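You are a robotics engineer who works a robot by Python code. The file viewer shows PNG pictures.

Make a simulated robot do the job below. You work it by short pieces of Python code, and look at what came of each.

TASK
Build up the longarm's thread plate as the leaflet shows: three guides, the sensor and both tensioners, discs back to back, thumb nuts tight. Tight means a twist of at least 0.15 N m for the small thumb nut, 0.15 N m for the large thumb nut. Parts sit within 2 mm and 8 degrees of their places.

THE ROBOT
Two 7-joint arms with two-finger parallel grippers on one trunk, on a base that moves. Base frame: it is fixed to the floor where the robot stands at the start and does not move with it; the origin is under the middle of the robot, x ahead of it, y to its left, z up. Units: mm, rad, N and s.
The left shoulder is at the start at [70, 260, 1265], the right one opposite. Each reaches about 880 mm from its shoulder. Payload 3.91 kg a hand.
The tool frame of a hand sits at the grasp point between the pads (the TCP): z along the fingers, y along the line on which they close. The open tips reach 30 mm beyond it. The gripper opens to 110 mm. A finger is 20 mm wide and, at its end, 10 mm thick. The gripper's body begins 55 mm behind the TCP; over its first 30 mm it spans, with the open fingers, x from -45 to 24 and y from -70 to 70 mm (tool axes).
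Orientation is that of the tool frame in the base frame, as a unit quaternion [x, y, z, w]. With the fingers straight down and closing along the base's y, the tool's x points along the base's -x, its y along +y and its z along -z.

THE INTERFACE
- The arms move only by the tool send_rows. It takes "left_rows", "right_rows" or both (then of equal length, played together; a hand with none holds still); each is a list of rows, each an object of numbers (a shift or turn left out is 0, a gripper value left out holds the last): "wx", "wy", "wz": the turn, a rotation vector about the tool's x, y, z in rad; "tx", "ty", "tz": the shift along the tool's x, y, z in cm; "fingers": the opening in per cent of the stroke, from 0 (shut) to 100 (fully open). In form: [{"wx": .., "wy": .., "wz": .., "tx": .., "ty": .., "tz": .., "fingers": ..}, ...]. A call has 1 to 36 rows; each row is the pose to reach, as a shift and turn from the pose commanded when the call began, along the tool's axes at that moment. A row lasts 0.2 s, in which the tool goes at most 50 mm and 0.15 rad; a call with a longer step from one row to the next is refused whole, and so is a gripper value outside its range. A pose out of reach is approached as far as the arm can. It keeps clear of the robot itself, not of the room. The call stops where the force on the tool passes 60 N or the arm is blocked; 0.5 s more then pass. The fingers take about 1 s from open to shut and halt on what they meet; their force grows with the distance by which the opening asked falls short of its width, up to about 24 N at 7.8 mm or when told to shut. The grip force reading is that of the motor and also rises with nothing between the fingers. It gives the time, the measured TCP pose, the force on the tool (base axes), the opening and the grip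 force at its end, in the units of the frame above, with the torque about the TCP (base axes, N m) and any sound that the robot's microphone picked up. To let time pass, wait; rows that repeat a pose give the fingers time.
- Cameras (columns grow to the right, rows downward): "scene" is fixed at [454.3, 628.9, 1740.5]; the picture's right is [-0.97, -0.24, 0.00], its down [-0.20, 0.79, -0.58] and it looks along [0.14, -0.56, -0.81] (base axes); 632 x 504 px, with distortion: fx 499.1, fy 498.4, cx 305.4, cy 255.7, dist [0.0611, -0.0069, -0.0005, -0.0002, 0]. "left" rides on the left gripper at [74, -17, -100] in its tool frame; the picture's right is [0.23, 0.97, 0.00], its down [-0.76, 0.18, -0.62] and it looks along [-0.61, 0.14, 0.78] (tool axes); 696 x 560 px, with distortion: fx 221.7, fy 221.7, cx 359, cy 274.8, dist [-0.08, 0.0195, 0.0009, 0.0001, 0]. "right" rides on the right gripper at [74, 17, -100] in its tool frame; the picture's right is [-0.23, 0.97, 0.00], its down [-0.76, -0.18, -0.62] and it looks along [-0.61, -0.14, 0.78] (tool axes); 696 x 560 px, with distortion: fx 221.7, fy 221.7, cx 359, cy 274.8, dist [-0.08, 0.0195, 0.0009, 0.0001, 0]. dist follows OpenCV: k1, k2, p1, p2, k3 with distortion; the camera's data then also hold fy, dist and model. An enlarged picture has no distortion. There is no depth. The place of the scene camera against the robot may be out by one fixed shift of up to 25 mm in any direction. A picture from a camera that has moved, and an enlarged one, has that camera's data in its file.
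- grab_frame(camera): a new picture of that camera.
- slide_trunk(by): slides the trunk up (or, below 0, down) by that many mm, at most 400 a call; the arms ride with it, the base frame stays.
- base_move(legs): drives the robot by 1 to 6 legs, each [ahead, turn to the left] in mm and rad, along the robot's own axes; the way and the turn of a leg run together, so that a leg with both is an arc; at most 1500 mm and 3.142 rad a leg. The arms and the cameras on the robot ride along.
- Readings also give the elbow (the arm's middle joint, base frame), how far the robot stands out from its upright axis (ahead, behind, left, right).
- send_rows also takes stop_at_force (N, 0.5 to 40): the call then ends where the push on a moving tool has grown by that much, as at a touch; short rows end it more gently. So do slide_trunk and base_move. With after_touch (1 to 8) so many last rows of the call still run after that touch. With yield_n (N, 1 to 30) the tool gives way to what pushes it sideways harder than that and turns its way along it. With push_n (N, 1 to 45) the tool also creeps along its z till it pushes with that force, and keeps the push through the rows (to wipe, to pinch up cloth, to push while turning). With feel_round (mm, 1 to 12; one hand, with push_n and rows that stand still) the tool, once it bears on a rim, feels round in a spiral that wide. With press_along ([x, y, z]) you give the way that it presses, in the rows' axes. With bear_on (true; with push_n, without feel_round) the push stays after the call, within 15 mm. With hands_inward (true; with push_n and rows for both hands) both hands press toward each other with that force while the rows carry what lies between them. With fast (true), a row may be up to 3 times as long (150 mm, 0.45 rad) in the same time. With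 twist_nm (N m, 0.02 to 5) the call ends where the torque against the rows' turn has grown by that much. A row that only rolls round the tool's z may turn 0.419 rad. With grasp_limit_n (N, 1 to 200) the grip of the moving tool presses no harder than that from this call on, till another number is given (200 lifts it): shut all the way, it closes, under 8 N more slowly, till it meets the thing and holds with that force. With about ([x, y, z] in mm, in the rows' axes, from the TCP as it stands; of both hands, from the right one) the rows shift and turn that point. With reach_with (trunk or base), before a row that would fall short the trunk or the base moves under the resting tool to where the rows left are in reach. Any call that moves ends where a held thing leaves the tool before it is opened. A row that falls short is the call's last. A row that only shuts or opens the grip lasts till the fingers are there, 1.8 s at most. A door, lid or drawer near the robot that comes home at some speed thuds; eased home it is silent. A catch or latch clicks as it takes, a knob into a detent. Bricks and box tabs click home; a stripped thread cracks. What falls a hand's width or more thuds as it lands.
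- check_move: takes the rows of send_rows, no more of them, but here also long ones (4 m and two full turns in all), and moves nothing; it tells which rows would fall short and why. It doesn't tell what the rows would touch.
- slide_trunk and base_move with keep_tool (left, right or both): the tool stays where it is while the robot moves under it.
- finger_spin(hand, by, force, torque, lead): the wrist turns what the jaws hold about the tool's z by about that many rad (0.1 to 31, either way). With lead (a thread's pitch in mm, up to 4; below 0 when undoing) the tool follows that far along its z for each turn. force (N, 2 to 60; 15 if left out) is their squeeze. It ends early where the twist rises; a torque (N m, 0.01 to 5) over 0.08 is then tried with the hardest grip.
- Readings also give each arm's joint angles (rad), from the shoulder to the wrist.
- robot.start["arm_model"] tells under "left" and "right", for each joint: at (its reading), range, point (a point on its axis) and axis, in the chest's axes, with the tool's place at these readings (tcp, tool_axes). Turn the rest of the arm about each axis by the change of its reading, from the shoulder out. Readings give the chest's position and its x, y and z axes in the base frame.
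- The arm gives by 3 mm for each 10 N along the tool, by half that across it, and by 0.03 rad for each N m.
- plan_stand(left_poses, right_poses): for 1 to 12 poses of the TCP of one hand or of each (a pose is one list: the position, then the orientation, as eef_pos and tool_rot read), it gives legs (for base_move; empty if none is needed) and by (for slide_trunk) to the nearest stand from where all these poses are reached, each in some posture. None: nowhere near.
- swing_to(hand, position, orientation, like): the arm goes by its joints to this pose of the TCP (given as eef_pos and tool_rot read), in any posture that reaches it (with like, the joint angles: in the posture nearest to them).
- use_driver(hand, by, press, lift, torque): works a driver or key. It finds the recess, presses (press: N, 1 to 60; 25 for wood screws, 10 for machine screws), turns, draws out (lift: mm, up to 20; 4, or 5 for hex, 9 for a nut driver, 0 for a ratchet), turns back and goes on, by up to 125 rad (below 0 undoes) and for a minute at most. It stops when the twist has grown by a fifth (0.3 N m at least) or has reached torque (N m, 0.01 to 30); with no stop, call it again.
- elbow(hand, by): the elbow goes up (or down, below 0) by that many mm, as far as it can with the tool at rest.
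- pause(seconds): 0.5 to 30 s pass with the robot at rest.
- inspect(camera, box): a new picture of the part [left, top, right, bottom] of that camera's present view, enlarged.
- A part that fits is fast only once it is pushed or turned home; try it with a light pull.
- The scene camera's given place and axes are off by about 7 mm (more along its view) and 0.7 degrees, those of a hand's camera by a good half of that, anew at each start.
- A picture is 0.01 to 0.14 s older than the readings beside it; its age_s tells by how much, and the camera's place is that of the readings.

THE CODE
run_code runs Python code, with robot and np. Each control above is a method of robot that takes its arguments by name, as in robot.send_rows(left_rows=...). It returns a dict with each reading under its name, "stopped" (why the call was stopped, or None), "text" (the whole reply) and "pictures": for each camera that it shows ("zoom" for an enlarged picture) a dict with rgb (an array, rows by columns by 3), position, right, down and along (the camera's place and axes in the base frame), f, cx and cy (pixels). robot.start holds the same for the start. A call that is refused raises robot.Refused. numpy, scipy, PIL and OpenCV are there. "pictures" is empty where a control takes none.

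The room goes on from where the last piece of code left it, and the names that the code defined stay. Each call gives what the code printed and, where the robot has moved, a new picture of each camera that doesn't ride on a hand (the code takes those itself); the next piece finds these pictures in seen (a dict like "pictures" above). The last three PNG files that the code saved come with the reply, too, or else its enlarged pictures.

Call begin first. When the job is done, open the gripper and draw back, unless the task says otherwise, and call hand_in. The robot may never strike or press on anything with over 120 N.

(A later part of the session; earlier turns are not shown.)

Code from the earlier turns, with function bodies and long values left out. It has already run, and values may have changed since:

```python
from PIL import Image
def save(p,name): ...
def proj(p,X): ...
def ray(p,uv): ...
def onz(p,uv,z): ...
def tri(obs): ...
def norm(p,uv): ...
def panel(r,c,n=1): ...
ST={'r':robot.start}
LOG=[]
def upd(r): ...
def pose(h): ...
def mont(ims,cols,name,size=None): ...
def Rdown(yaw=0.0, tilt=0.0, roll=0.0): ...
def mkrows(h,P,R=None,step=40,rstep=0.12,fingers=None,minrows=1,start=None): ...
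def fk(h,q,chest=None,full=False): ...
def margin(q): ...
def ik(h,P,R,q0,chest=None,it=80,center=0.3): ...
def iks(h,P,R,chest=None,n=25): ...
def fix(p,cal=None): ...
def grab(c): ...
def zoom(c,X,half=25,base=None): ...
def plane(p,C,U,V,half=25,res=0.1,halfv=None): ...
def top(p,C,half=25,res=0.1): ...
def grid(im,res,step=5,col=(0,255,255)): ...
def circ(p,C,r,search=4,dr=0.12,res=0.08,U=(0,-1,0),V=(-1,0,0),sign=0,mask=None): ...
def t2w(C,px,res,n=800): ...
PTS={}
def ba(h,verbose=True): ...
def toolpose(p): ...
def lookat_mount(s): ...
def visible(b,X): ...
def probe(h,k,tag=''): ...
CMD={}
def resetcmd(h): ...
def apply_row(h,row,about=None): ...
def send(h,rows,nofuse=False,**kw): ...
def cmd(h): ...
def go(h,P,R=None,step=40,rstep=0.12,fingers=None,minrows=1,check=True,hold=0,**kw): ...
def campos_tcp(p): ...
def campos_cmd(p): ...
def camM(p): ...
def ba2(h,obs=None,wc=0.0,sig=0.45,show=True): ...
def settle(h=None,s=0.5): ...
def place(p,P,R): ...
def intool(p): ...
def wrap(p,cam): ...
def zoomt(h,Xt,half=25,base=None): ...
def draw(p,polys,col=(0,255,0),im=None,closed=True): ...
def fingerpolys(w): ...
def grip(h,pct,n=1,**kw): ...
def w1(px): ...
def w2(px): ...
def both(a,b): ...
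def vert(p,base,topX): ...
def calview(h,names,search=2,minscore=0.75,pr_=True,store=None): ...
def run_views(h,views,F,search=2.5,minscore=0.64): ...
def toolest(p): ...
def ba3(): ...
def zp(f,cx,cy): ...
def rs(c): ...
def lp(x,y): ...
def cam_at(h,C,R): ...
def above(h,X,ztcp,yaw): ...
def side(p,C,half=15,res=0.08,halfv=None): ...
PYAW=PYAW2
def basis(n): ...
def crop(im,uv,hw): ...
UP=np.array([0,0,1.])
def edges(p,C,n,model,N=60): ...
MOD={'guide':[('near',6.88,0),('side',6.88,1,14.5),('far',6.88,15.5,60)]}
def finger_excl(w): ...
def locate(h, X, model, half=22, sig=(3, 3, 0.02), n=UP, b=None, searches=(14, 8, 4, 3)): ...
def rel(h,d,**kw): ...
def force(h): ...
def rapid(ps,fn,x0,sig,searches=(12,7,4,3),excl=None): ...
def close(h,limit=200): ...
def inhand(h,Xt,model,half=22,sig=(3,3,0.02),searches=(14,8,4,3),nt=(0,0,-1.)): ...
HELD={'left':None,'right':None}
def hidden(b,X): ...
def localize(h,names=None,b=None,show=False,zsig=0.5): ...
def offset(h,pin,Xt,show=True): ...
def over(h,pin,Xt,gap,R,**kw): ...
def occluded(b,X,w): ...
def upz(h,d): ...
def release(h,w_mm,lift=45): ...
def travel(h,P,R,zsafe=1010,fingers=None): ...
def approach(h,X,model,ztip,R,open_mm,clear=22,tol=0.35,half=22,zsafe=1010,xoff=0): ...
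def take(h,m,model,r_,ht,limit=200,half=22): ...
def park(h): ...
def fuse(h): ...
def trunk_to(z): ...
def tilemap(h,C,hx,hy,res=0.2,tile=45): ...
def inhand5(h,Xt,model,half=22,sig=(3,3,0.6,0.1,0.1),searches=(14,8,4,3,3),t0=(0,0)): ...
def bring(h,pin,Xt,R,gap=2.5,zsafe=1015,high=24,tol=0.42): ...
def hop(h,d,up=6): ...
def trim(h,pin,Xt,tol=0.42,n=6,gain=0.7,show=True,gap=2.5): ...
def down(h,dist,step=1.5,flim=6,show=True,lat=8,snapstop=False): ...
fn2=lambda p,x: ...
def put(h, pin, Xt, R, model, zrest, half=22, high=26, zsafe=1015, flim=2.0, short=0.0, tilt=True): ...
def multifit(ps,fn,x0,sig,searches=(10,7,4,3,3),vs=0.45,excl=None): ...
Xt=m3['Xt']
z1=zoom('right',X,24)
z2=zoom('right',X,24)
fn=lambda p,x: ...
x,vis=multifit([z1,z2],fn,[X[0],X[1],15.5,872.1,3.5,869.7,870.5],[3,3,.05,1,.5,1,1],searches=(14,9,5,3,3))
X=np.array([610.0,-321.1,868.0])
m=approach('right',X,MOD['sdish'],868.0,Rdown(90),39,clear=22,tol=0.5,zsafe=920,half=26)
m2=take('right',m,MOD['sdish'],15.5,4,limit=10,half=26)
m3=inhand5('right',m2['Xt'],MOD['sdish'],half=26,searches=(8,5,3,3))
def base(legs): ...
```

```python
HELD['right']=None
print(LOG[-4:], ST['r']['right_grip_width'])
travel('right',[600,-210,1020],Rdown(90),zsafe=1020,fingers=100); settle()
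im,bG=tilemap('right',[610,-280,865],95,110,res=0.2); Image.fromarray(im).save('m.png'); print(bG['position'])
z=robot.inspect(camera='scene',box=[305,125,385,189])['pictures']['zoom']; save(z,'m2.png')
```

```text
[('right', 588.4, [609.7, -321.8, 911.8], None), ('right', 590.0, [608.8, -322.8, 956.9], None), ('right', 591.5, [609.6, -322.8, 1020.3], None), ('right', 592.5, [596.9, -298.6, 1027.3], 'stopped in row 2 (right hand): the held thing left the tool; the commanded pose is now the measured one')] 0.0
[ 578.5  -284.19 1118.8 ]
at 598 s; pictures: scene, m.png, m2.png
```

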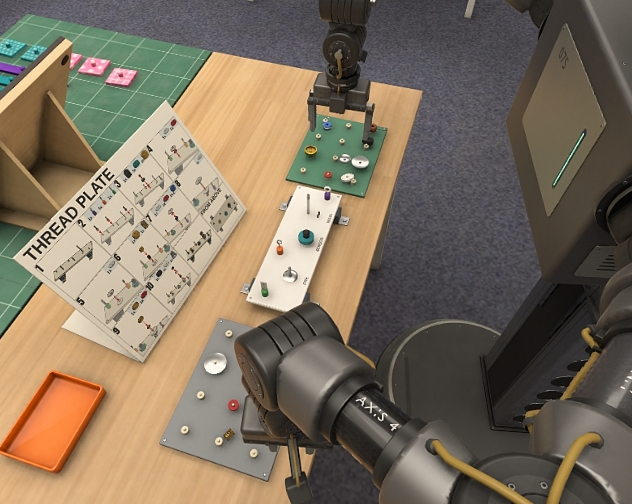

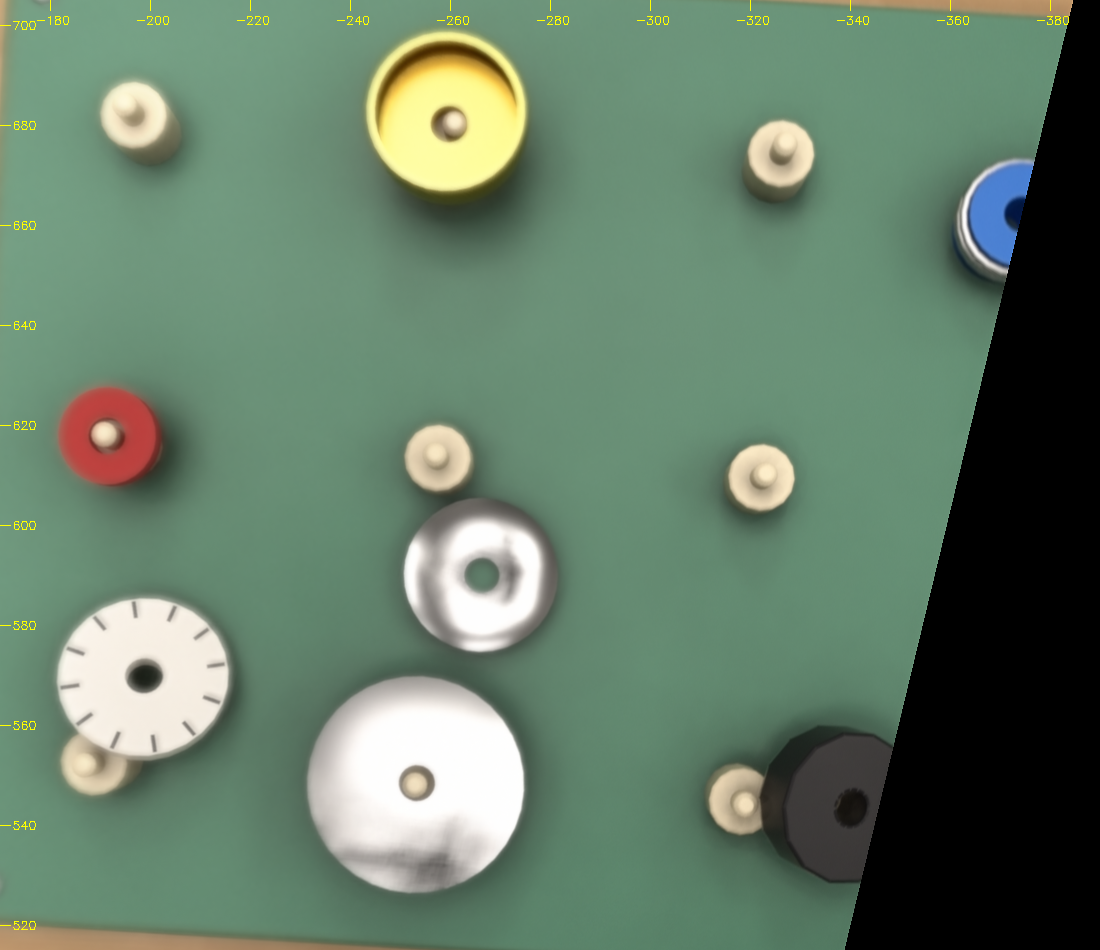

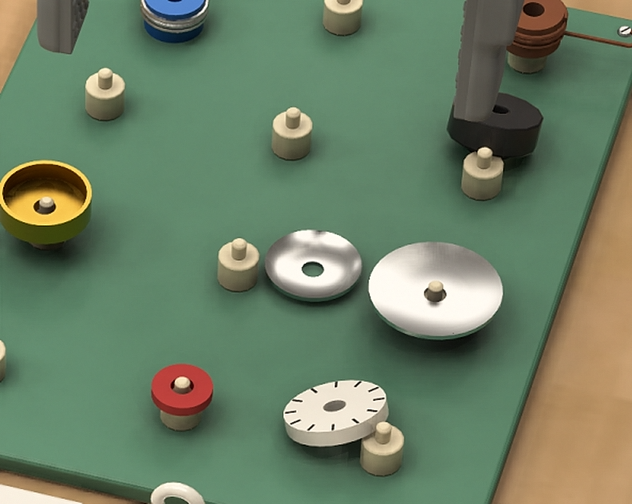

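```python
X=np.array([590.3,-266.0,858.1])
m=approach('right',X,MOD['sdish'],860.5,Rdown(180),39,clear=25,tol=0.5,zsafe=1000,half=26)
m5=inhand5('right',m['Xt'],MOD['sdish'],half=26,searches=(8,5,3,3))
o=down('right',4,step=0.8,flim=1.2); upz('right',1.0)
m=locate('right',m['X'],MOD['sdish'],half=26); print(m['X'],m['Xt'],m['g'])
mont([m5['vis'],m['vis']],2,'m.png')
```

```text
hover [ 590.87 -266.17  858.1 ] [-0.01  0.09 58.05] 1.0
  low [ 590.69 -265.45  858.1 ] [-0.12 -0.54 32.45] 0.99 [ 0.18 -0.06  0.19]
  low [ 591.01 -265.7   858.1 ] [ 0.38  0.52 31.6 ] 1.0 [-0.06  0.22 -0.19]
  low [ 591.1  -265.84  858.1 ] [ 0.37  0.57 31.57] 1.0 [-0.08  0.03  0.22]
  low [ 591.44 -265.48  858.1 ] [-0.33 -0.43 31.97] 0.99 [ 0.03 -0.03  0.03]
  in hand [-0.27 -0.44 31.8 ] tilt deg [ 0.21 -0.02] [1.]
   z 887.0 read 889.3 [ 0.01 -0.01  1.17] 39.2
   z 886.2 read 889.3 [-0.18 -0.21  3.4 ] 39.2
   z 887.2 read 889.3 [-0.15 -0.09  3.1 ]
[ 590.15 -264.56  858.11] [-1.01 -0.48 30.76] 0.84
at 614 s; pictures: scene, m.png
```

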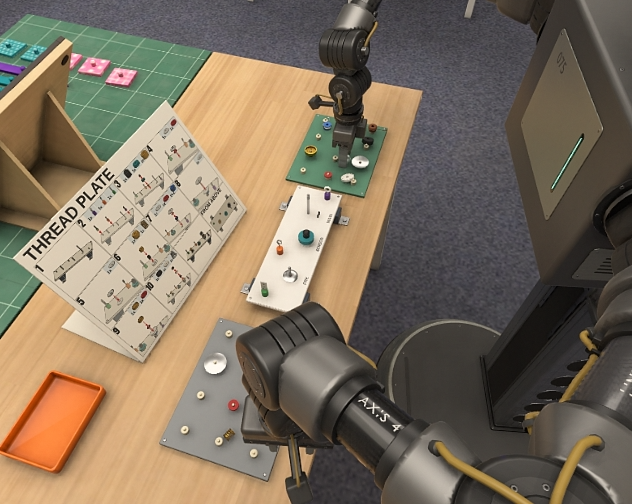

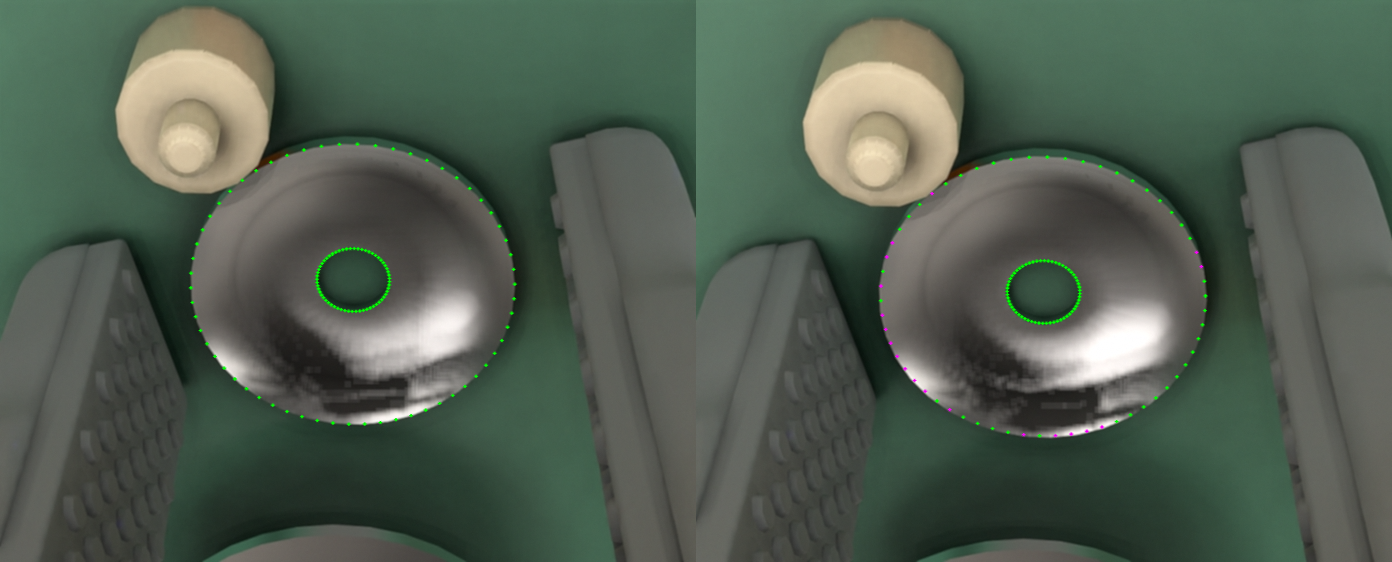

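```python
for i in range(5):
    F=upz('right',0.6)
    if F[2]<0.6: break
m5=inhand5('right',[-1,-0.5,30.3],MOD['sdish'],half=26,searches=(8,5,3,3))
close('right',4)
m5=inhand5('right',m5['Xt'],MOD['sdish'],half=26,searches=(10,5,3,3))
upz('right',2);upz('right',2)
for i in range(6):
    r=settle(s=2); print(r['t'],r['right_grip_width'],r['right_finger_force'],end=' '); m5=inhand5('right',m5['Xt'],MOD['sdish'],half=26,searches=(8,5,3,3))
Image.fromarray(m5['vis']).save('m.png')
```

```text
z 887.8 read 888.5 [-0.41  0.31  0.38]
  in hand [-0.85 -1.21 29.85] tilt deg [0.16 0.05] [1.]
  closed: width 30.6 force 5.2 F [-0.18  0.25  0.73]
  in hand [-0.59 -0.54 29.96] tilt deg [-0.48 -5.77] [0.58]
   z 889.8 read 888.9 [-0.21  0.36 -0.03]
   z 891.8 read 892.1 [-0.19 -0.15  0.25]
620.6 30.6 4.8   in hand [-0.39  0.11 29.82] tilt deg [0.2  0.18] [1.]
622.6 30.6 5.3   in hand [-0.31  0.13 29.7 ] tilt deg [0.11 0.16] [1.]
624.6 30.6 4.9   in hand [-0.27  0.15 29.63] tilt deg [0.04 0.17] [0.99]
626.6 30.6 4.9   in hand [-0.25  0.15 29.61] tilt deg [0.   0.16] [1.]
628.6 30.6 5.4   in hand [-0.26  0.15 29.62] tilt deg [0.01 0.18] [0.99]
630.6 30.6 4.9   in hand [-0.25  0.15 29.61] tilt deg [-0.01  0.17] [1.]
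at 631 s; pictures: scene, m.png
```

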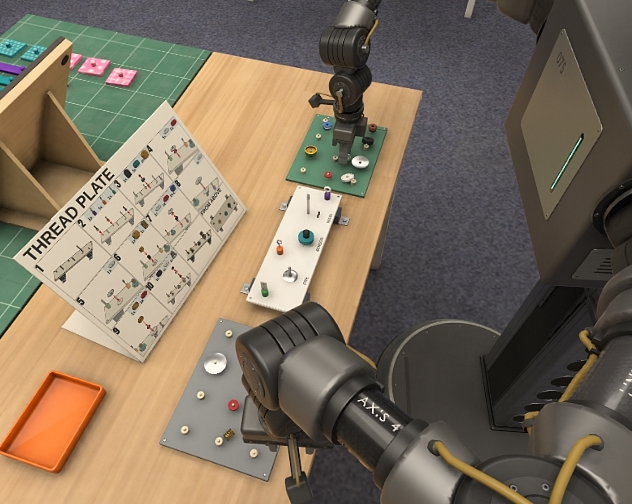

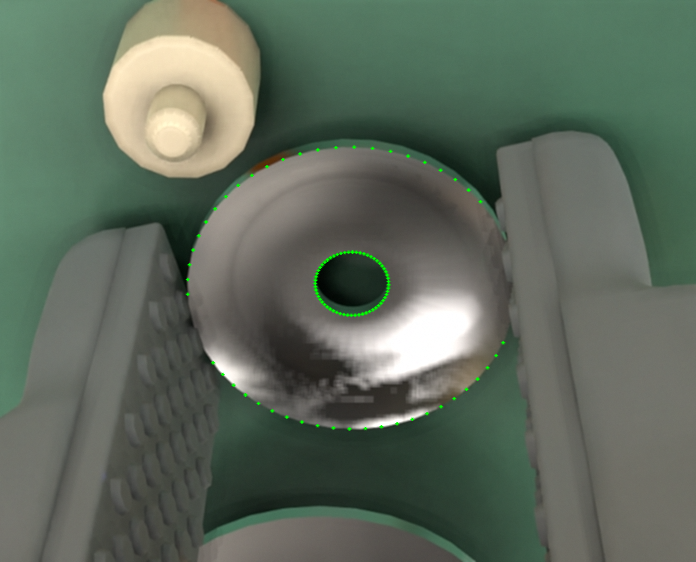

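```python
def mkrows(h,P,R=None,step=40,rstep=0.12,fingers=None,minrows=1,start=None,ease=False):
    p0,R0=pose(h) if start is None else start
    P=np.array(P,float); R=R0 if R is None else R
    d=R0.inv().apply(P-p0); w=(R0.inv()*R).as_rotvec(); k=1.57 if ease else 1
    n=max(minrows,int(np.ceil(k*np.linalg.norm(d)/step)),int(np.ceil(k*np.linalg.norm(w)/rstep)))
    if ease: n=min(max(n,3),34)
    rows=[]
    for i in range(1,n+1):
        s=(1-np.cos(np.pi*i/n))/2 if ease else i/n
        row=dict(tx=d[0]*s/10,ty=d[1]*s/10,tz=d[2]*s/10,wx=w[0]*s,wy=w[1]*s,wz=w[2]*s)
        row={k_:float(v) for k_,v in row.items()}
        if fingers is not None: row['fingers']=float(fingers)
        rows.append(row)
    return rows
def go(h,P,R=None,step=40,rstep=0.12,fingers=None,minrows=1,check=True,hold=0,**kw):
    held=HELD[h] is not None
    if held: step=min(step,16); rstep=min(rstep,0.08)
    rows=mkrows(h,P,R,step,rstep,fingers,minrows,start=cmd(h),ease=held)
    rows+= [dict(rows[-1])]*hold
    assert len(rows)<=36
    if check:
        c=robot.check_move(**{h+'_rows':rows})
        if 'fall short' in c['text']:
            print('CHECK',c['text']); raise RuntimeError('short')
    r=send(h,rows,**kw)
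    if r['stopped'] and 'left the tool' in r['stopped']: raise RuntimeError('dropped')
    return r
m=inhand('right',[-0.45,0.15,30.0],MOD['sdish'],half=26,searches=(5,3,3)); Xt=m['Xt']; print(Xt,m['g']); HELD['right']=(Xt,15.5,4)
rel('right',[0,0,30],step=8); go('right',[600,-250,998],Rdown(160)); 
go('right',[625,-60,998],Rdown(120)); settle(); m=inhand5('right',Xt,MOD['sdish'],half=26,searches=(8,5,3,3)); print(ST['r']['right_grip_width'])
L=localize('right',show=True)
zb=put('right','pre',Xt,Rdown(90+PYAW),MOD['sdish'],893.4,half=26,high=36,zsafe=995)
print(ST['r']['right_joint angles'])
```

```text
[-0.48  0.09 30.  ] 0.99
  in hand [-0.41  0.09 29.93] tilt deg [-0.26  0.29] [0.99]
30.6
  loc ['s1', 's2'] shift [-0.13  0.29  0.09  0.06  0.04 -0.1 ] res [0.36 0.52]
  loc [] shift [0. 0. 0. 0. 0. 0.] res []
  pin top - part bottom [ -0.55  -0.08 -35.55]
  trim [ 0.2  -0.73 -2.92] []
  trim [ 0.07  0.14 -2.49] []
  in hand [-0.41  0.12 29.97] tilt deg [-0.27  0.18] [0.94]
   z 947.8 read 947.9 [ 0.16 -0.22 -0.1 ] 30.6
   z 926.4 read 926.2 [-0.21  0.04 -0.26] 30.6
   z 922.4 read 922.8 [0.51 0.06 1.14] 30.6
   z 921.4 read 922.7 [-0.33  0.81  2.52] 30.6
  part bottom at 892.7098718668013 want 893.4 lateral [0.35 0.29]
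  in hand [-0.48  0.12 29.75] tilt deg [0.02 0.12] [0.83]
[1.56, -0.168, -2.026, 1.241, -1.136, 0.136, 1.686]
at 665 s; pictures: scene, m.png
```

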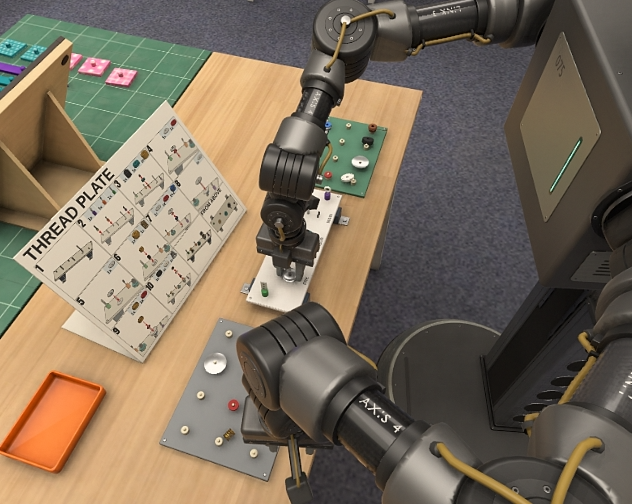

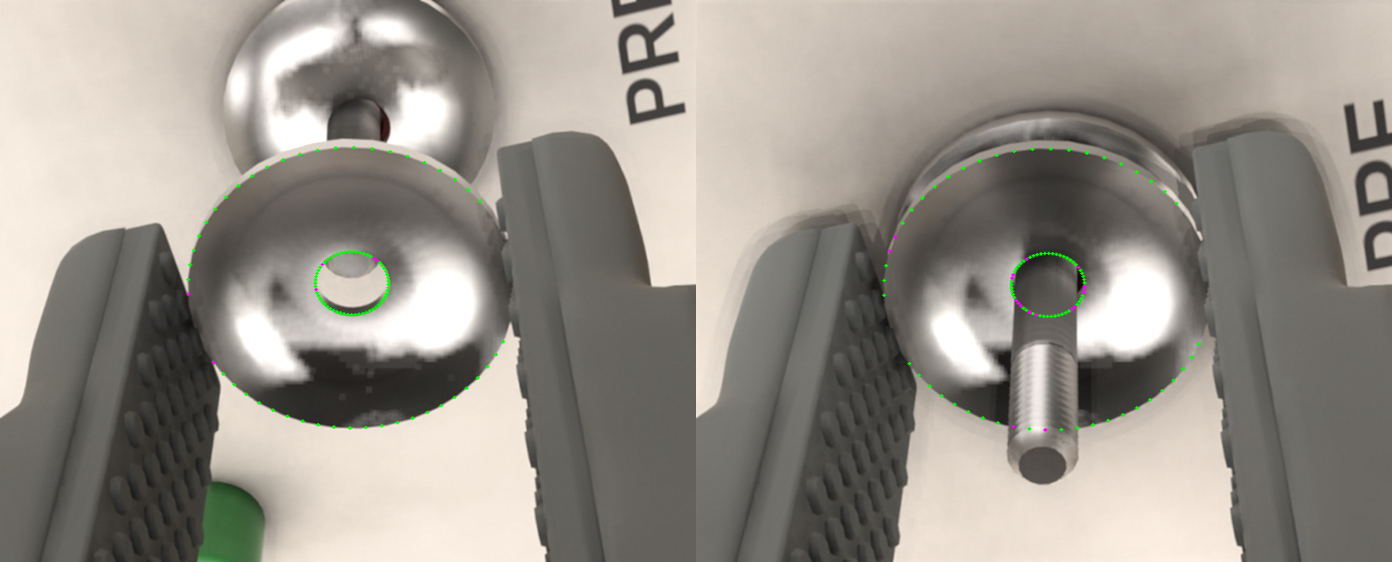

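```python
upz('right',0.8); release('right',39,70); travel('right',[630,-240,1050],Rdown(100),zsafe=1020)
base([[0,-0.18]]); park('right'); trunk_to(1340)
X=np.array([647,447,864.])
travel('left',cam_at('left',[X[0],X[1],1045],Rdown(-90)),Rdown(-90),zsafe=1000,fingers=100); settle(); zs1=zoom('left',X,24)
go('left',[X[0]+5,X[1],935],Rdown(-160),hold=1); settle(); zs2=zoom('left',X,24)
mont([grid(top(zs1,X,22,0.06),0.06,5),zs2['rgb']],2,'m.png')
```

```text
z 922.2 read 922.7 [0.3  0.62 1.46]
None [120.7, -2.3, -0.002] [122.2, -0.3, 1306.6] [1.0, -0.0014, -0.0002] [600.5, 397.5, 1049.2] [577.6, -329.5, 1047.5]
trunk [120.8, 1.0, 1341.1] [601.5, 399.1, 1049.4] [589.4, -348.8, 1051.0] [1.833, 0.934, -2.084, 1.871, -1.236, 0.059, 0.906] [1.881, 0.827, -2.161, 1.983, -1.159, 0.051, 1.1] [431.0, 547.9, 1391.3]
at 682 s; pictures: scene, m.png
```

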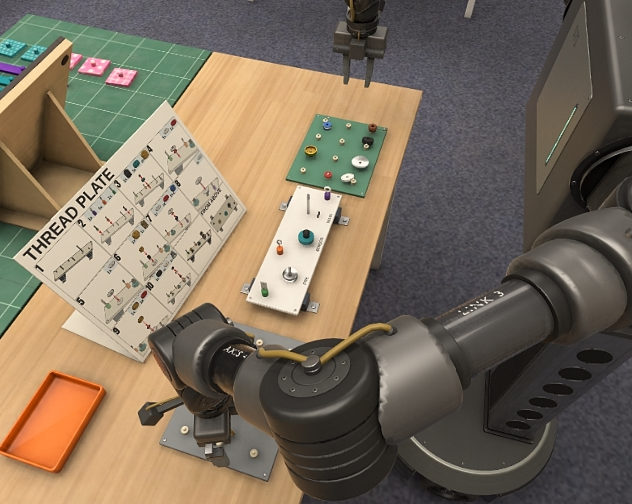

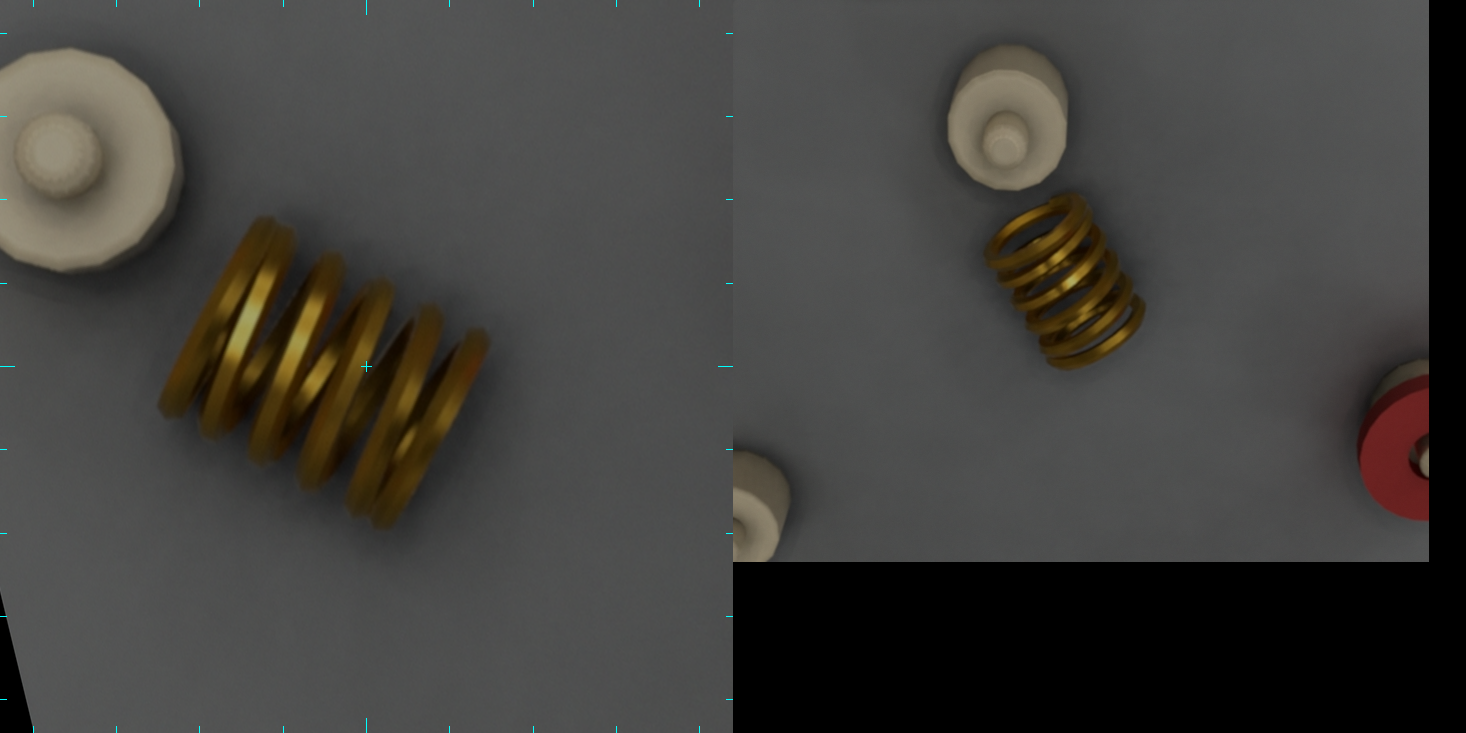

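```python
MOD['spring']=[('side',6.55,0.8,15.2),('all',5.65,0.9),('all',5.65,15.1)]
S=np.array([646.6,449.5,857.9+6.5]); ax=np.array([0.452,0.892,0]); ax/=np.linalg.norm(ax)
yawS=np.degrees(np.arctan2(-ax[1],-ax[0])); RS=Rdown(yawS,-45); print(yawS,RS.inv().apply([0,0,-1]),RS.inv().apply(ax))
cs=[np.array([s*10,0,30.]) for s in(-1,1)]; c1=min(cs,key=lambda c:RS.apply(c)[2]); print(c1)
Cw=np.r_[(S-1.0*ax)[:2],857.9+0.8]; PS=Cw-RS.apply(c1); print(PS,'spring in tool',RS.inv().apply(S-PS))
go('left',PS+[0,0,90],Rdown(yawS,0),fingers=20/1.1)
go('left',PS+[0,0,45],RS); 
print(robot.check_move(left_rows=mkrows('left',PS,RS))['text'])
go('left',PS+[0,0,18],RS,step=10,hold=1); settle(); print(ST['r']['left_joint angles'])
def cyl(C,n,r,h0,h1,k=24):
    a,b_,n=basis(n); t=np.linspace(0,2*np.pi,k)[:,None]; ring=r*(np.cos(t)*a+np.sin(t)*b_)
    return [C+n*h0+ring,C+n*h1+ring]
z=zoom('left',S+[0,0,8],26); im=draw(z,cyl(S,ax,6.55,-8,8))
zsn=wrap(robot.inspect(camera='scene',box=[100,330,300,490])['pictures']['zoom'],'scene')
mont([im,zsn['rgb']],2,'m.png')
```

```text
-116.87253899165577 [ 0.71 -0.    0.71] [ 0.71  0.   -0.71]
[10.  0. 30.]
[652.54 461.22 886.98] spring in tool [ 6.68  0.   25.26]
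CHECK left hand would fall short: row 7 (row 7: joint 3 at its end (1 is at the shoulder); short by 4.0 mm and 0.052 rad; another posture of the arm reaches the last pose; with reach_with the robot looks for a place from which the rows are in reach)
Traceback (most recent call last):
  File "code74", line 8, in <module>
    go('left',PS+[0,0,45],RS);
    ~~^^^^^^^^^^^^^^^^^^^^^^^
  File "code72", line 25, in go
    print('CHECK',c['text']); raise RuntimeError('short')
                              ^^^^^^^^^^^^^^^^^^^^^^^^^^^
RuntimeError: short
at 684 s; pictures: scene
```

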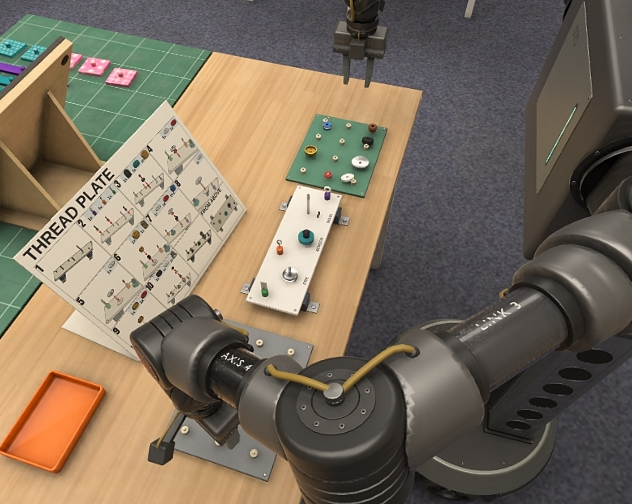

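```python
qL=np.array(ST['r']['left_joint angles']); print(qL)
for cz in [1220,1280,1340,1400]:
    for t in [-45,-35]:
        q,e,el=ik('left',PS,Rdown(yawS,t),qL,[121,0,cz]); print(cz,t,q,round(e,1),round(margin(q),2),el)
print('place')
for yaw in[-180,-135,-90,-225,-270]:
    for t in[45,55]:
        Rp=Rdown(yaw,t); Pp=np.array([625.5,125.2,925])-Rp.apply([6.7,0,25.3])
        q,e,el=ik('left',Pp,Rp,qL,[121,0,1340]); print(yaw,t,q,round(e,1),round(margin(q),2),el)
```

```text
[ 1.65  0.9  -2.05  1.47 -1.16  0.09  0.11]
1220 -45 [ 1.59  0.64 -2.57  0.76 -0.79  1.49 -0.11] 53.5 0.0 [ 505.71  471.2  1200.06]
1220 -35 [ 1.61  0.68 -2.39  0.83 -1.16  1.12 -0.33] 0.0 0.18 [ 498.09  482.8  1209.61]
1280 -45 [ 1.41  0.61 -2.57  0.61 -0.56  1.51  0.04] 27.8 0.0 [ 503.24  461.75 1203.59]
1280 -35 [ 1.46  0.63 -2.4   0.69 -1.03  1.17 -0.3 ] 0.0 0.16 [ 504.99  464.91 1221.15]
1340 -45 [ 1.1   0.53 -2.51  0.18  0.    1.68  0.5 ] 0.2 0.05 [ 477.88  436.34 1164.99]
1340 -35 [ 1.3   0.56 -2.48  0.53 -0.76  1.27 -0.13] 0.0 0.09 [ 503.33  444.69 1228.77]
1400 -45 [ 0.93  0.48 -2.42  0.03  0.    1.69  0.47] 44.5 0.0 [ 454.41  417.44 1176.71]
1400 -35 [ 1.04  0.5  -2.57  0.2   0.    1.45  0.48] 2.6 0.0 [ 472.51  425.61 1206.74]
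place
-180 45 [ 1.47  0.01 -2.34  2.01 -1.42 -1.1   0.72] 0.0 0.05 [ 565.5   240.01 1281.62]
-180 55 [ 1.48 -0.39 -2.57  2.   -1.47 -1.06  1.46] 189.9 0.0 [ 530.97  101.25 1282.37]
-135 45 [ 1.54 -0.36 -2.45  1.63 -1.47 -0.32  1.34] 0.2 0.0 [ 537.96  109.59 1306.82]
-135 55 [ 1.47 -0.4  -2.57  1.53 -1.47 -0.29  1.44] 71.6 0.0 [ 528.45   96.5  1280.86]
-90 45 [ 1.44 -0.4  -2.57  0.92 -1.47  0.36  1.33] 59.3 0.0 [ 526.62   96.51 1271.25]
-90 55 [ 1.44 -0.4  -2.57  0.67 -1.4   0.96  1.23] 288.7 0.0 [ 526.56   96.51 1270.96]
-225 45 [ 0.78  0.79 -1.32  2.02 -0.49 -0.65 -1.86] 0.0 0.49 [ 397.75  508.73 1141.44]
-225 55 [ 0.69  0.84 -1.4   2.   -0.1  -0.54 -2.11] 0.0 0.51 [ 370.37  521.82 1131.86]
-270 45 [ 1.16  0.73 -1.64  1.63 -0.65  0.21 -2.32] 0.0 0.68 [ 466.37  490.27 1216.77]
-270 55 [ 1.11  0.76 -1.69  1.57 -0.47  0.39 -2.36] 0.0 0.64 [ 454.33  498.08 1205.8 ]
at 684 s; pictures: none, as the robot has not moved
```

```python
trunk_to(1290)
RS=Rdown(yawS,-35)
Cw=np.r_[(S+1.0*ax)[:2],857.9+0.8]; PS=Cw-RS.apply(c1); print(PS,'spring in tool',RS.inv().apply(S-PS))
go('left',PS+[0,0,50],RS); 
print(robot.check_move(left_rows=mkrows('left',PS,RS))['text'])
go('left',PS+[0,0,18],RS,step=10,hold=1); settle(); print(ST['r']['left_joint angles'],ST['r']['left_grip_width'])
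def cyl(C,n,r,h0,h1,k=24):
    a,b_,n=basis(n); t=np.linspace(0,2*np.pi,k)[:,None]; ring=r*(np.cos(t)*a+np.sin(t)*b_)
    return [C+n*h0+ring,C+n*h1+ring]
z=zoom('left',S+[0,0,8],26); im=draw(z,cyl(S,ax,6.55,-8,8))
zsn=wrap(robot.inspect(camera='scene',box=[100,330,300,490])['pictures']['zoom'],'scene')
mont([im,zsn['rgb']],2,'m.png')
```

```text
trunk [121.5, -0.3, 1293.0] [651.5, 461.7, 977.6] [590.0, -349.8, 1051.7] [1.735, 0.915, -2.054, 1.513, -1.22, 0.117, 0.131] [2.002, 0.836, -2.147, 2.014, -1.223, 0.15, 1.119] [442.8, 546.1, 1316.9]
[651.13 458.43 889.01] spring in tool [ 5.91 -0.   25.9 ]
every row is in reach
[1.452, 0.62, -2.349, 0.656, -1.161, 1.152, -0.398] 20.2
at 692 s; pictures: scene, m.png
```

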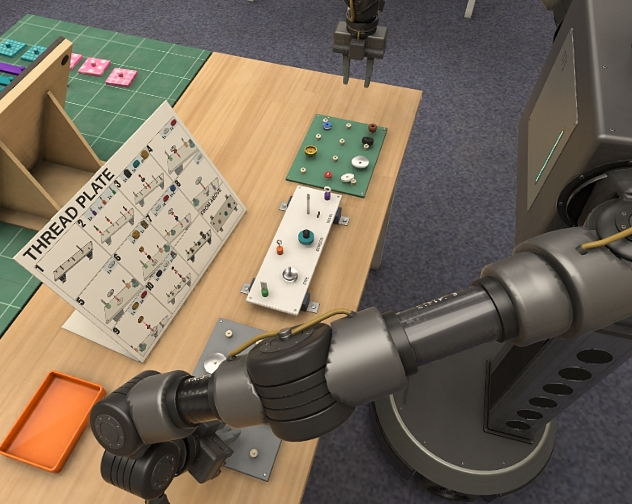

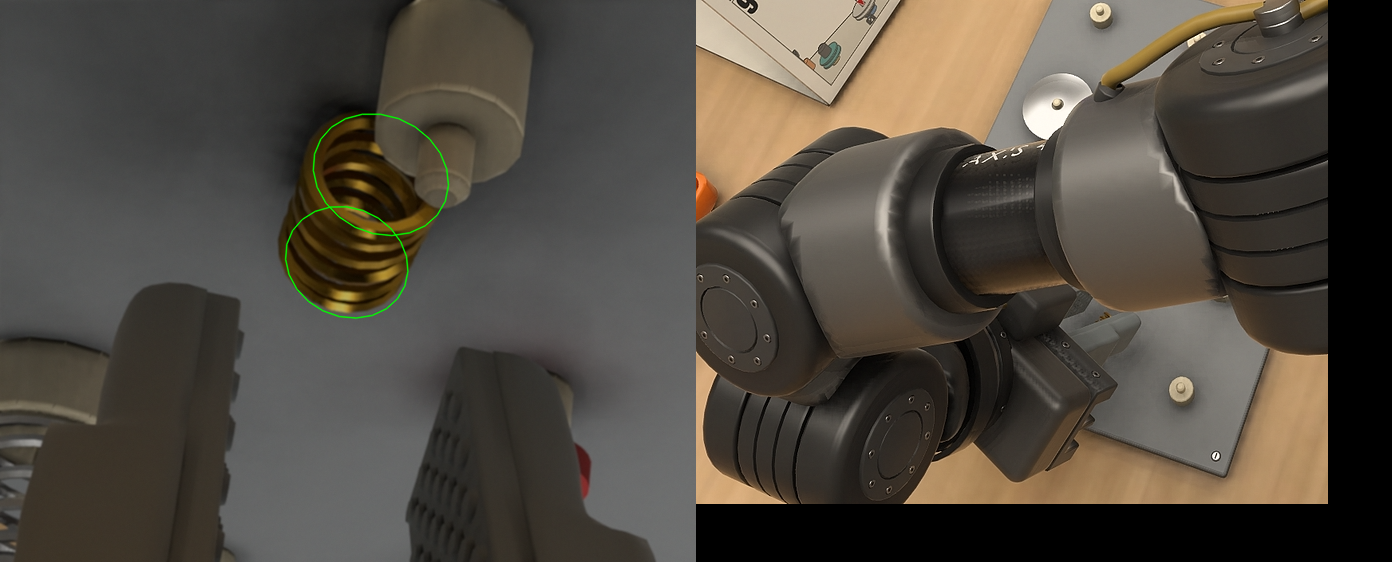

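```python
PS2=PS+RS.apply([0,-0.6,0])
r=go('left',PS2+[0,0,2.5],RS,step=5,stop_at_force=3,check=False); settle(); print(force('left'))
o=down('left',2.4,step=0.8,flim=1.0)
if o[-1][1][2]>1.0: upz('left',1.0)
z1=zoom('left',S,22); im1=draw(z1,cyl(S,ax,6.55,-8,8))
close('left',6); St=z1['R'].inv().apply(S-z1['P']); St[1]=0; axt=RS.inv().apply(ax); print(St,axt)
z2=intool(zoomt('left',St,22)); im2=draw(z2,cyl(St,axt,6.55,-8,8))
HELD['left']=(St+[0,0,8],10,16)
rel('left',[0,0,15],step=4); settle(); print(ST['r']['left_grip_width'])
z3=intool(zoomt('left',St,22)); im3=draw(z3,cyl(St,axt,6.55,-8,8))
mont([im1,im2,im3],3,'m.png',(640,515))
```

```text
[-0.07  0.07  0.02]
   z 889.2 read 890.6 [-0.01 -0.13 -0.15] 20.2
  closed: width 12.6 force 4.4 F [ 0.06  0.   -0.08]
[ 6.69  0.   26.04] [ 0.82  0.   -0.57]
12.6
at 700 s; pictures: scene, m.png
```

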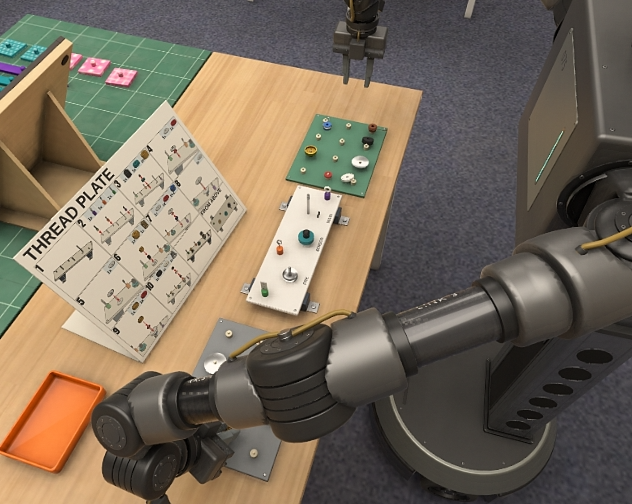

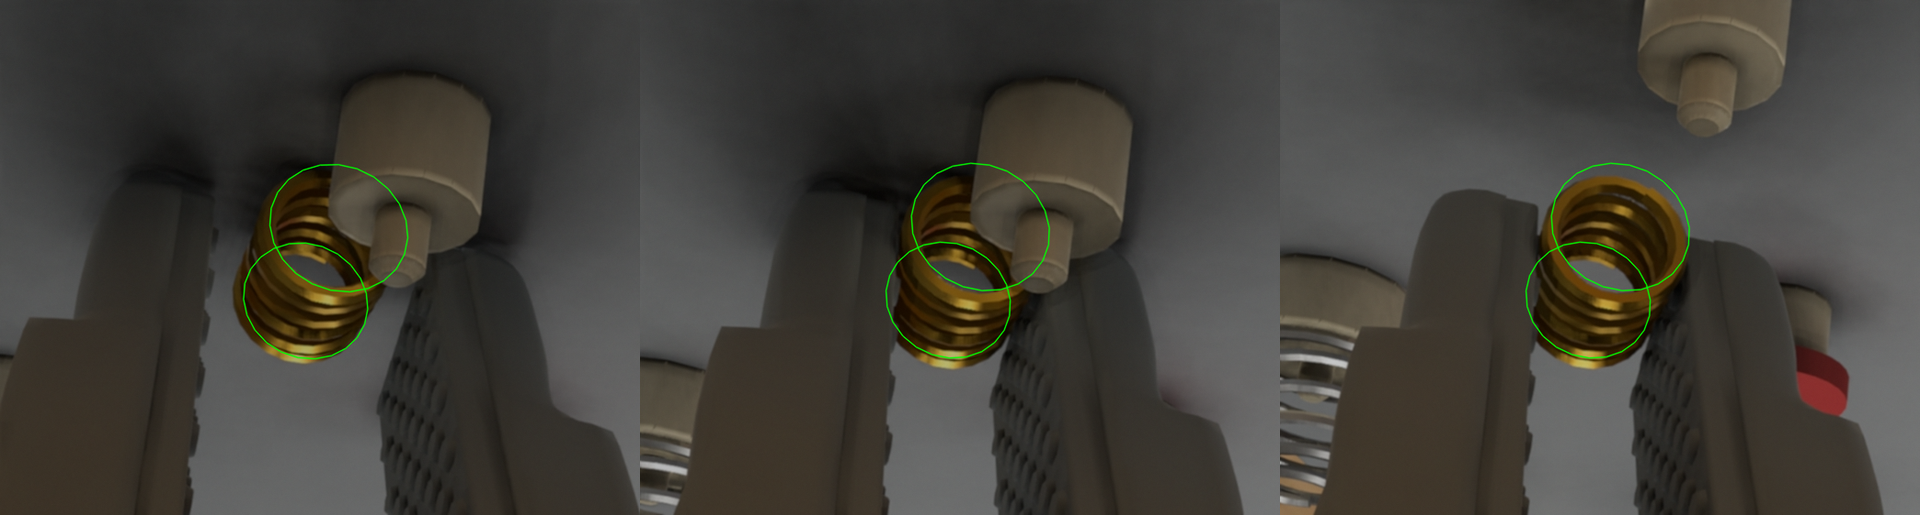

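```python
def spring_fit(St,axt,searches=(12,8,5,3,3),sig=(2,2,0.4,0.05,0.05)):
    z=intool(zoomt('left',St,22)); u=np.array([0,1.,0]); v=np.cross(axt,u)
    def fn(p,x):
        return edges(p,St+x[0]*v+x[1]*u+x[2]*axt,axt+x[3]*v+x[4]*u,[('far',6.55,7.1,110),('near',4.7,7.1,80),('near',6.55,-7.1,70)][:1]+[('all',4.72,7.1),('near',6.55,-7.1,70)])
    x,g,vis=rapid(z,fn,np.zeros(5),sig,searches,excl=finger_excl(ST['r']['left_grip_width']))
    S2=St+x[0]*v+x[1]*u+x[2]*axt; a2=axt+x[3]*v+x[4]*u; a2/=np.linalg.norm(a2); print('  spring',S2,a2,x,g); return S2,a2,vis[0]
St1,ax1,v1=spring_fit(St+RS.inv().apply([0,0,0.9]),axt)
rel('left',[0,0,70])
def place_part(h,Xw,Xt,R,**kw): return go(h,np.array(Xw,float)-R.apply(Xt),R,**kw)
place_part('left',[650,420,955],St1,Rdown(yawS-20,0))
place_part('left',[640,380,965],St1,Rdown(-200,20))
place_part('left',[640,330,975],St1,Rdown(-225,55)); settle(); print(ST['r']['left_joint angles'],ST['r']['left_elbow'],ST['r']['left_grip_width'])
St2,ax2,v2=spring_fit(St1,ax1)
mont([v1,v2],2,'m.png')
```

```text
spring [ 6.16  0.02 25.03] [ 0.78 -0.05 -0.63] [-0.24  0.02  0.14 -0.07 -0.05] [0.53]
[1.492, 1.328, -2.089, 2.019, -0.087, -0.023, -1.881] [307.1, 622.3, 1261.0] 12.6
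  spring [ 5.97 -0.46 24.67] [ 0.78 -0.06 -0.63] [-0.4  -0.47  0.08 -0.   -0.  ] [0.66]
at 713 s; pictures: scene, m.png
```

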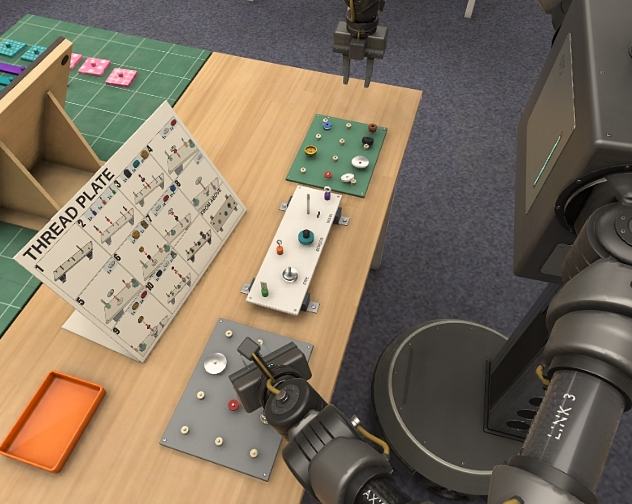

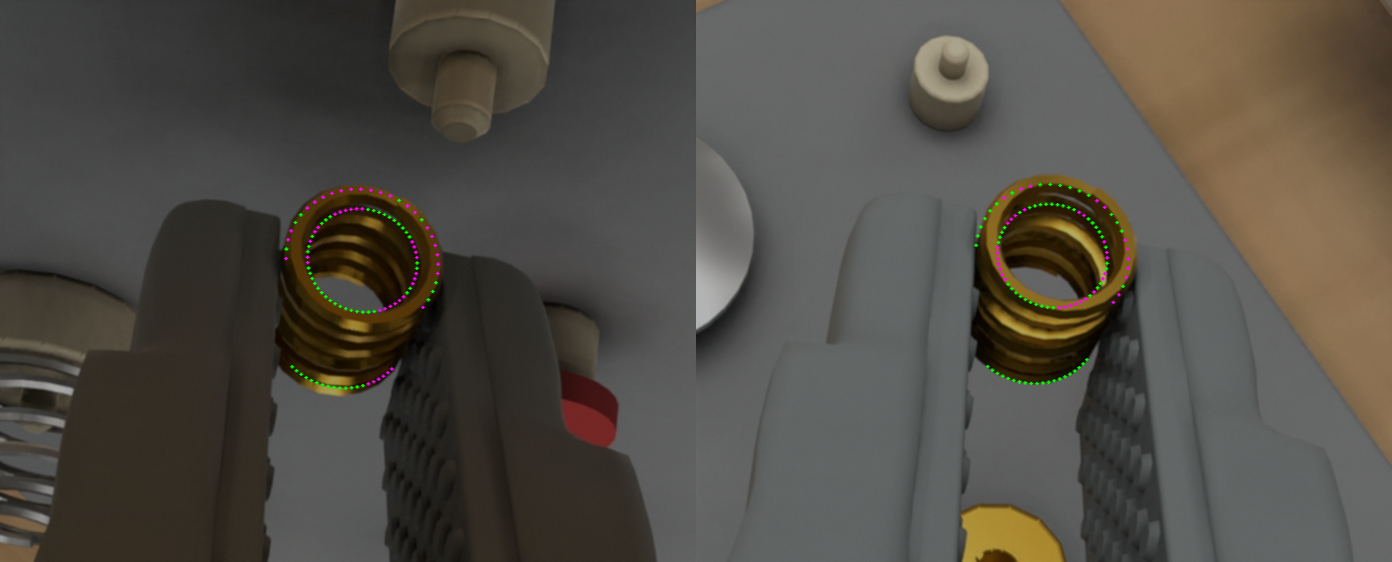

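```python
def spring_fit(St,axt,searches=(10,6,4,3),sig=(2,2,0.3,0.03,0.02),show=True):
    z=intool(zoomt('left',St,22)); u=np.array([0,1.,0]); v=np.cross(axt,u)
    def fn(p,x):
        return edges(p,St+x[0]*v+x[1]*u+x[2]*axt,axt+x[3]*v+x[4]*u,[('far',6.55,7.3,100),('near',6.55,-7.3,70)])
    x,g,vis=rapid(z,fn,np.zeros(5),sig,searches,excl=finger_excl(ST['r']['left_grip_width']))
    S2=St+x[0]*v+x[1]*u+x[2]*axt; a2=axt+x[3]*v+x[4]*u; a2/=np.linalg.norm(a2); print('  spring',S2,a2,x,g); return S2,a2,vis[0]
St2,ax2,v1=spring_fit(np.array([6.1,0,25.2]),axt,searches=(6,4,3))
Bt=St2-8*ax2; RP=Rdown(-225,54); print('axis in world',RP.apply(ax2))
HELD['left']=None
HELD['left']=(np.array([100,100,0.]),1,1)
place_part('left',PTS['pre'][0]+[0,0,45],Bt,RP); place_part('left',PTS['pre'][0]+[0,0,14],Bt,RP,step=8); settle(); print(ST['r']['left_joint angles'])
e,L=offset('left','pre',Bt)
St3,ax3,v2=spring_fit(St2,ax2,searches=(4,3))
zsn=zoom('scene',PTS['pre'][0]+[0,0,10],45)
mont([v1,v2,draw(zsn,cyl(L['P']+L['R'].apply(Bt),L['R'].apply(ax2),6.55,0,16)+cyl(PTS['pre'][0],UP,3,-1,-25))],3,'m.png',(640,515))
```

```text
spring [ 6.19 -0.25 25.27] [ 0.83 -0.   -0.55] [ 0.1  -0.25  0.03  0.03 -0.  ] [0.88]
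axis in world [ 0.03 -0.03  1.  ]
[1.325, 0.843, -2.066, 2.175, 0.07, -0.639, -1.785]
  loc ['s3'] shift [-0.02  0.02 -0.01  0.    0.    0.  ] res [0.01]
  pin top - part bottom [  0.18   0.15 -13.54]
  spring [ 6.22 -0.29 25.26] [ 0.84 -0.01 -0.54] [ 0.01 -0.04  0.03  0.01 -0.  ] [0.84]
at 720 s; pictures: scene, m.png
```

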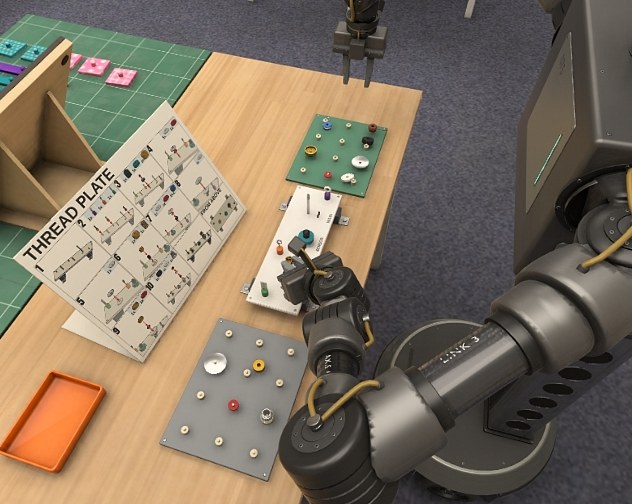

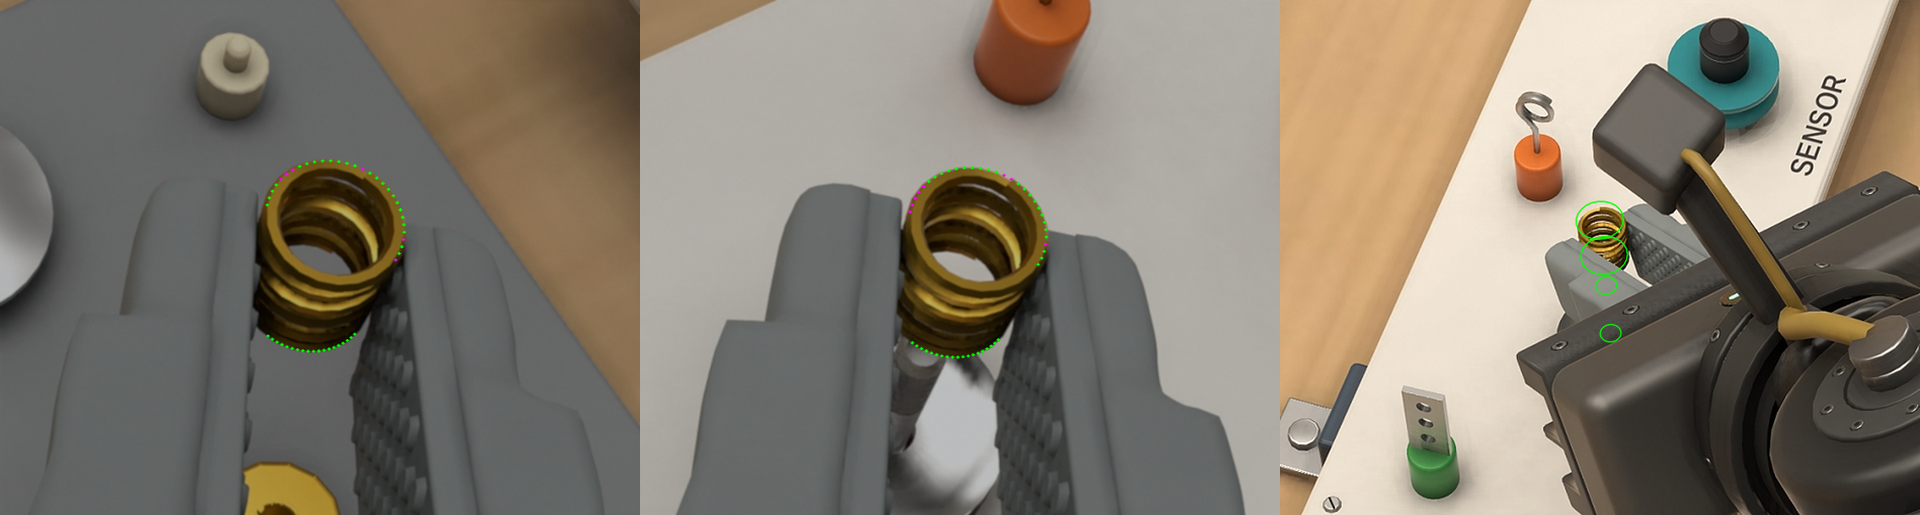

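```python
def boxdist(P,R,X,lo,hi):
    Y=R.inv().apply(np.atleast_2d(X)-P); return np.linalg.norm(np.maximum(np.maximum(np.array(lo)-Y,Y-np.array(hi)),0),axis=1).min()
Pend=np.r_[PTS['pre'][0][:2],908]-RP.apply(Bt)
gpts=np.array([[663+dx,178,z_] for dx in(-7,0,7) for z_ in(900,920,934)])
print('body',boxdist(Pend,RP,gpts,[-45,-70,-120],[24,70,-55]),'fingers',boxdist(Pend,RP,gpts,[-20,-35,-55],[20,35,30]), 'lowest body',(Pend+RP.apply([-45,0,-55]))[2],'finger corner',(Pend+RP.apply([-10,0,30]))[2])
rel('left',[e[0],e[1],e[2]+2.5],step=6); settle(); e,L=offset('left','pre',Bt)
v1=zoomt('left',St2,22)['rgb']
o=down('left',-e[2]+4,step=1.5,flim=1.2,lat=2.5)
if o[-1][1][2]<1.2: o=down('left',10,step=2,flim=1.2,lat=2.5)
e,L=offset('left','pre',Bt)
St3,ax3,v2=spring_fit(St2,ax2,searches=(4,3))
mont([v1,v2],2,'m.png')
```

```text
body 56.60113130719294 fingers 24.1478249939952 lowest body 921.7614988938242 finger corner 900.1153472520872
  loc ['s3'] shift [ 0.37 -0.13  0.14 -0.02 -0.08 -0.02] res [0.17]
  pin top - part bottom [ 0.34  0.45 -3.13]
   z 935.8 read 935.9 [ 0.21  0.16 -0.28] 12.6
   z 925.8 read 927.3 [-0.15  0.49  0.09] 12.6
  loc ['pre', 's3'] shift [ 0.28  0.57 -0.88  0.02  0.16  0.13] res [0.8  1.14]
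  pin top - part bottom [ 1.26  0.1  13.6 ]
  spring [ 6.21 -0.28 25.26] [ 0.84 -0.01 -0.54] [ 0.01 -0.03  0.02  0.01 -0.  ] [0.84]
at 730 s; pictures: scene, m.png
```

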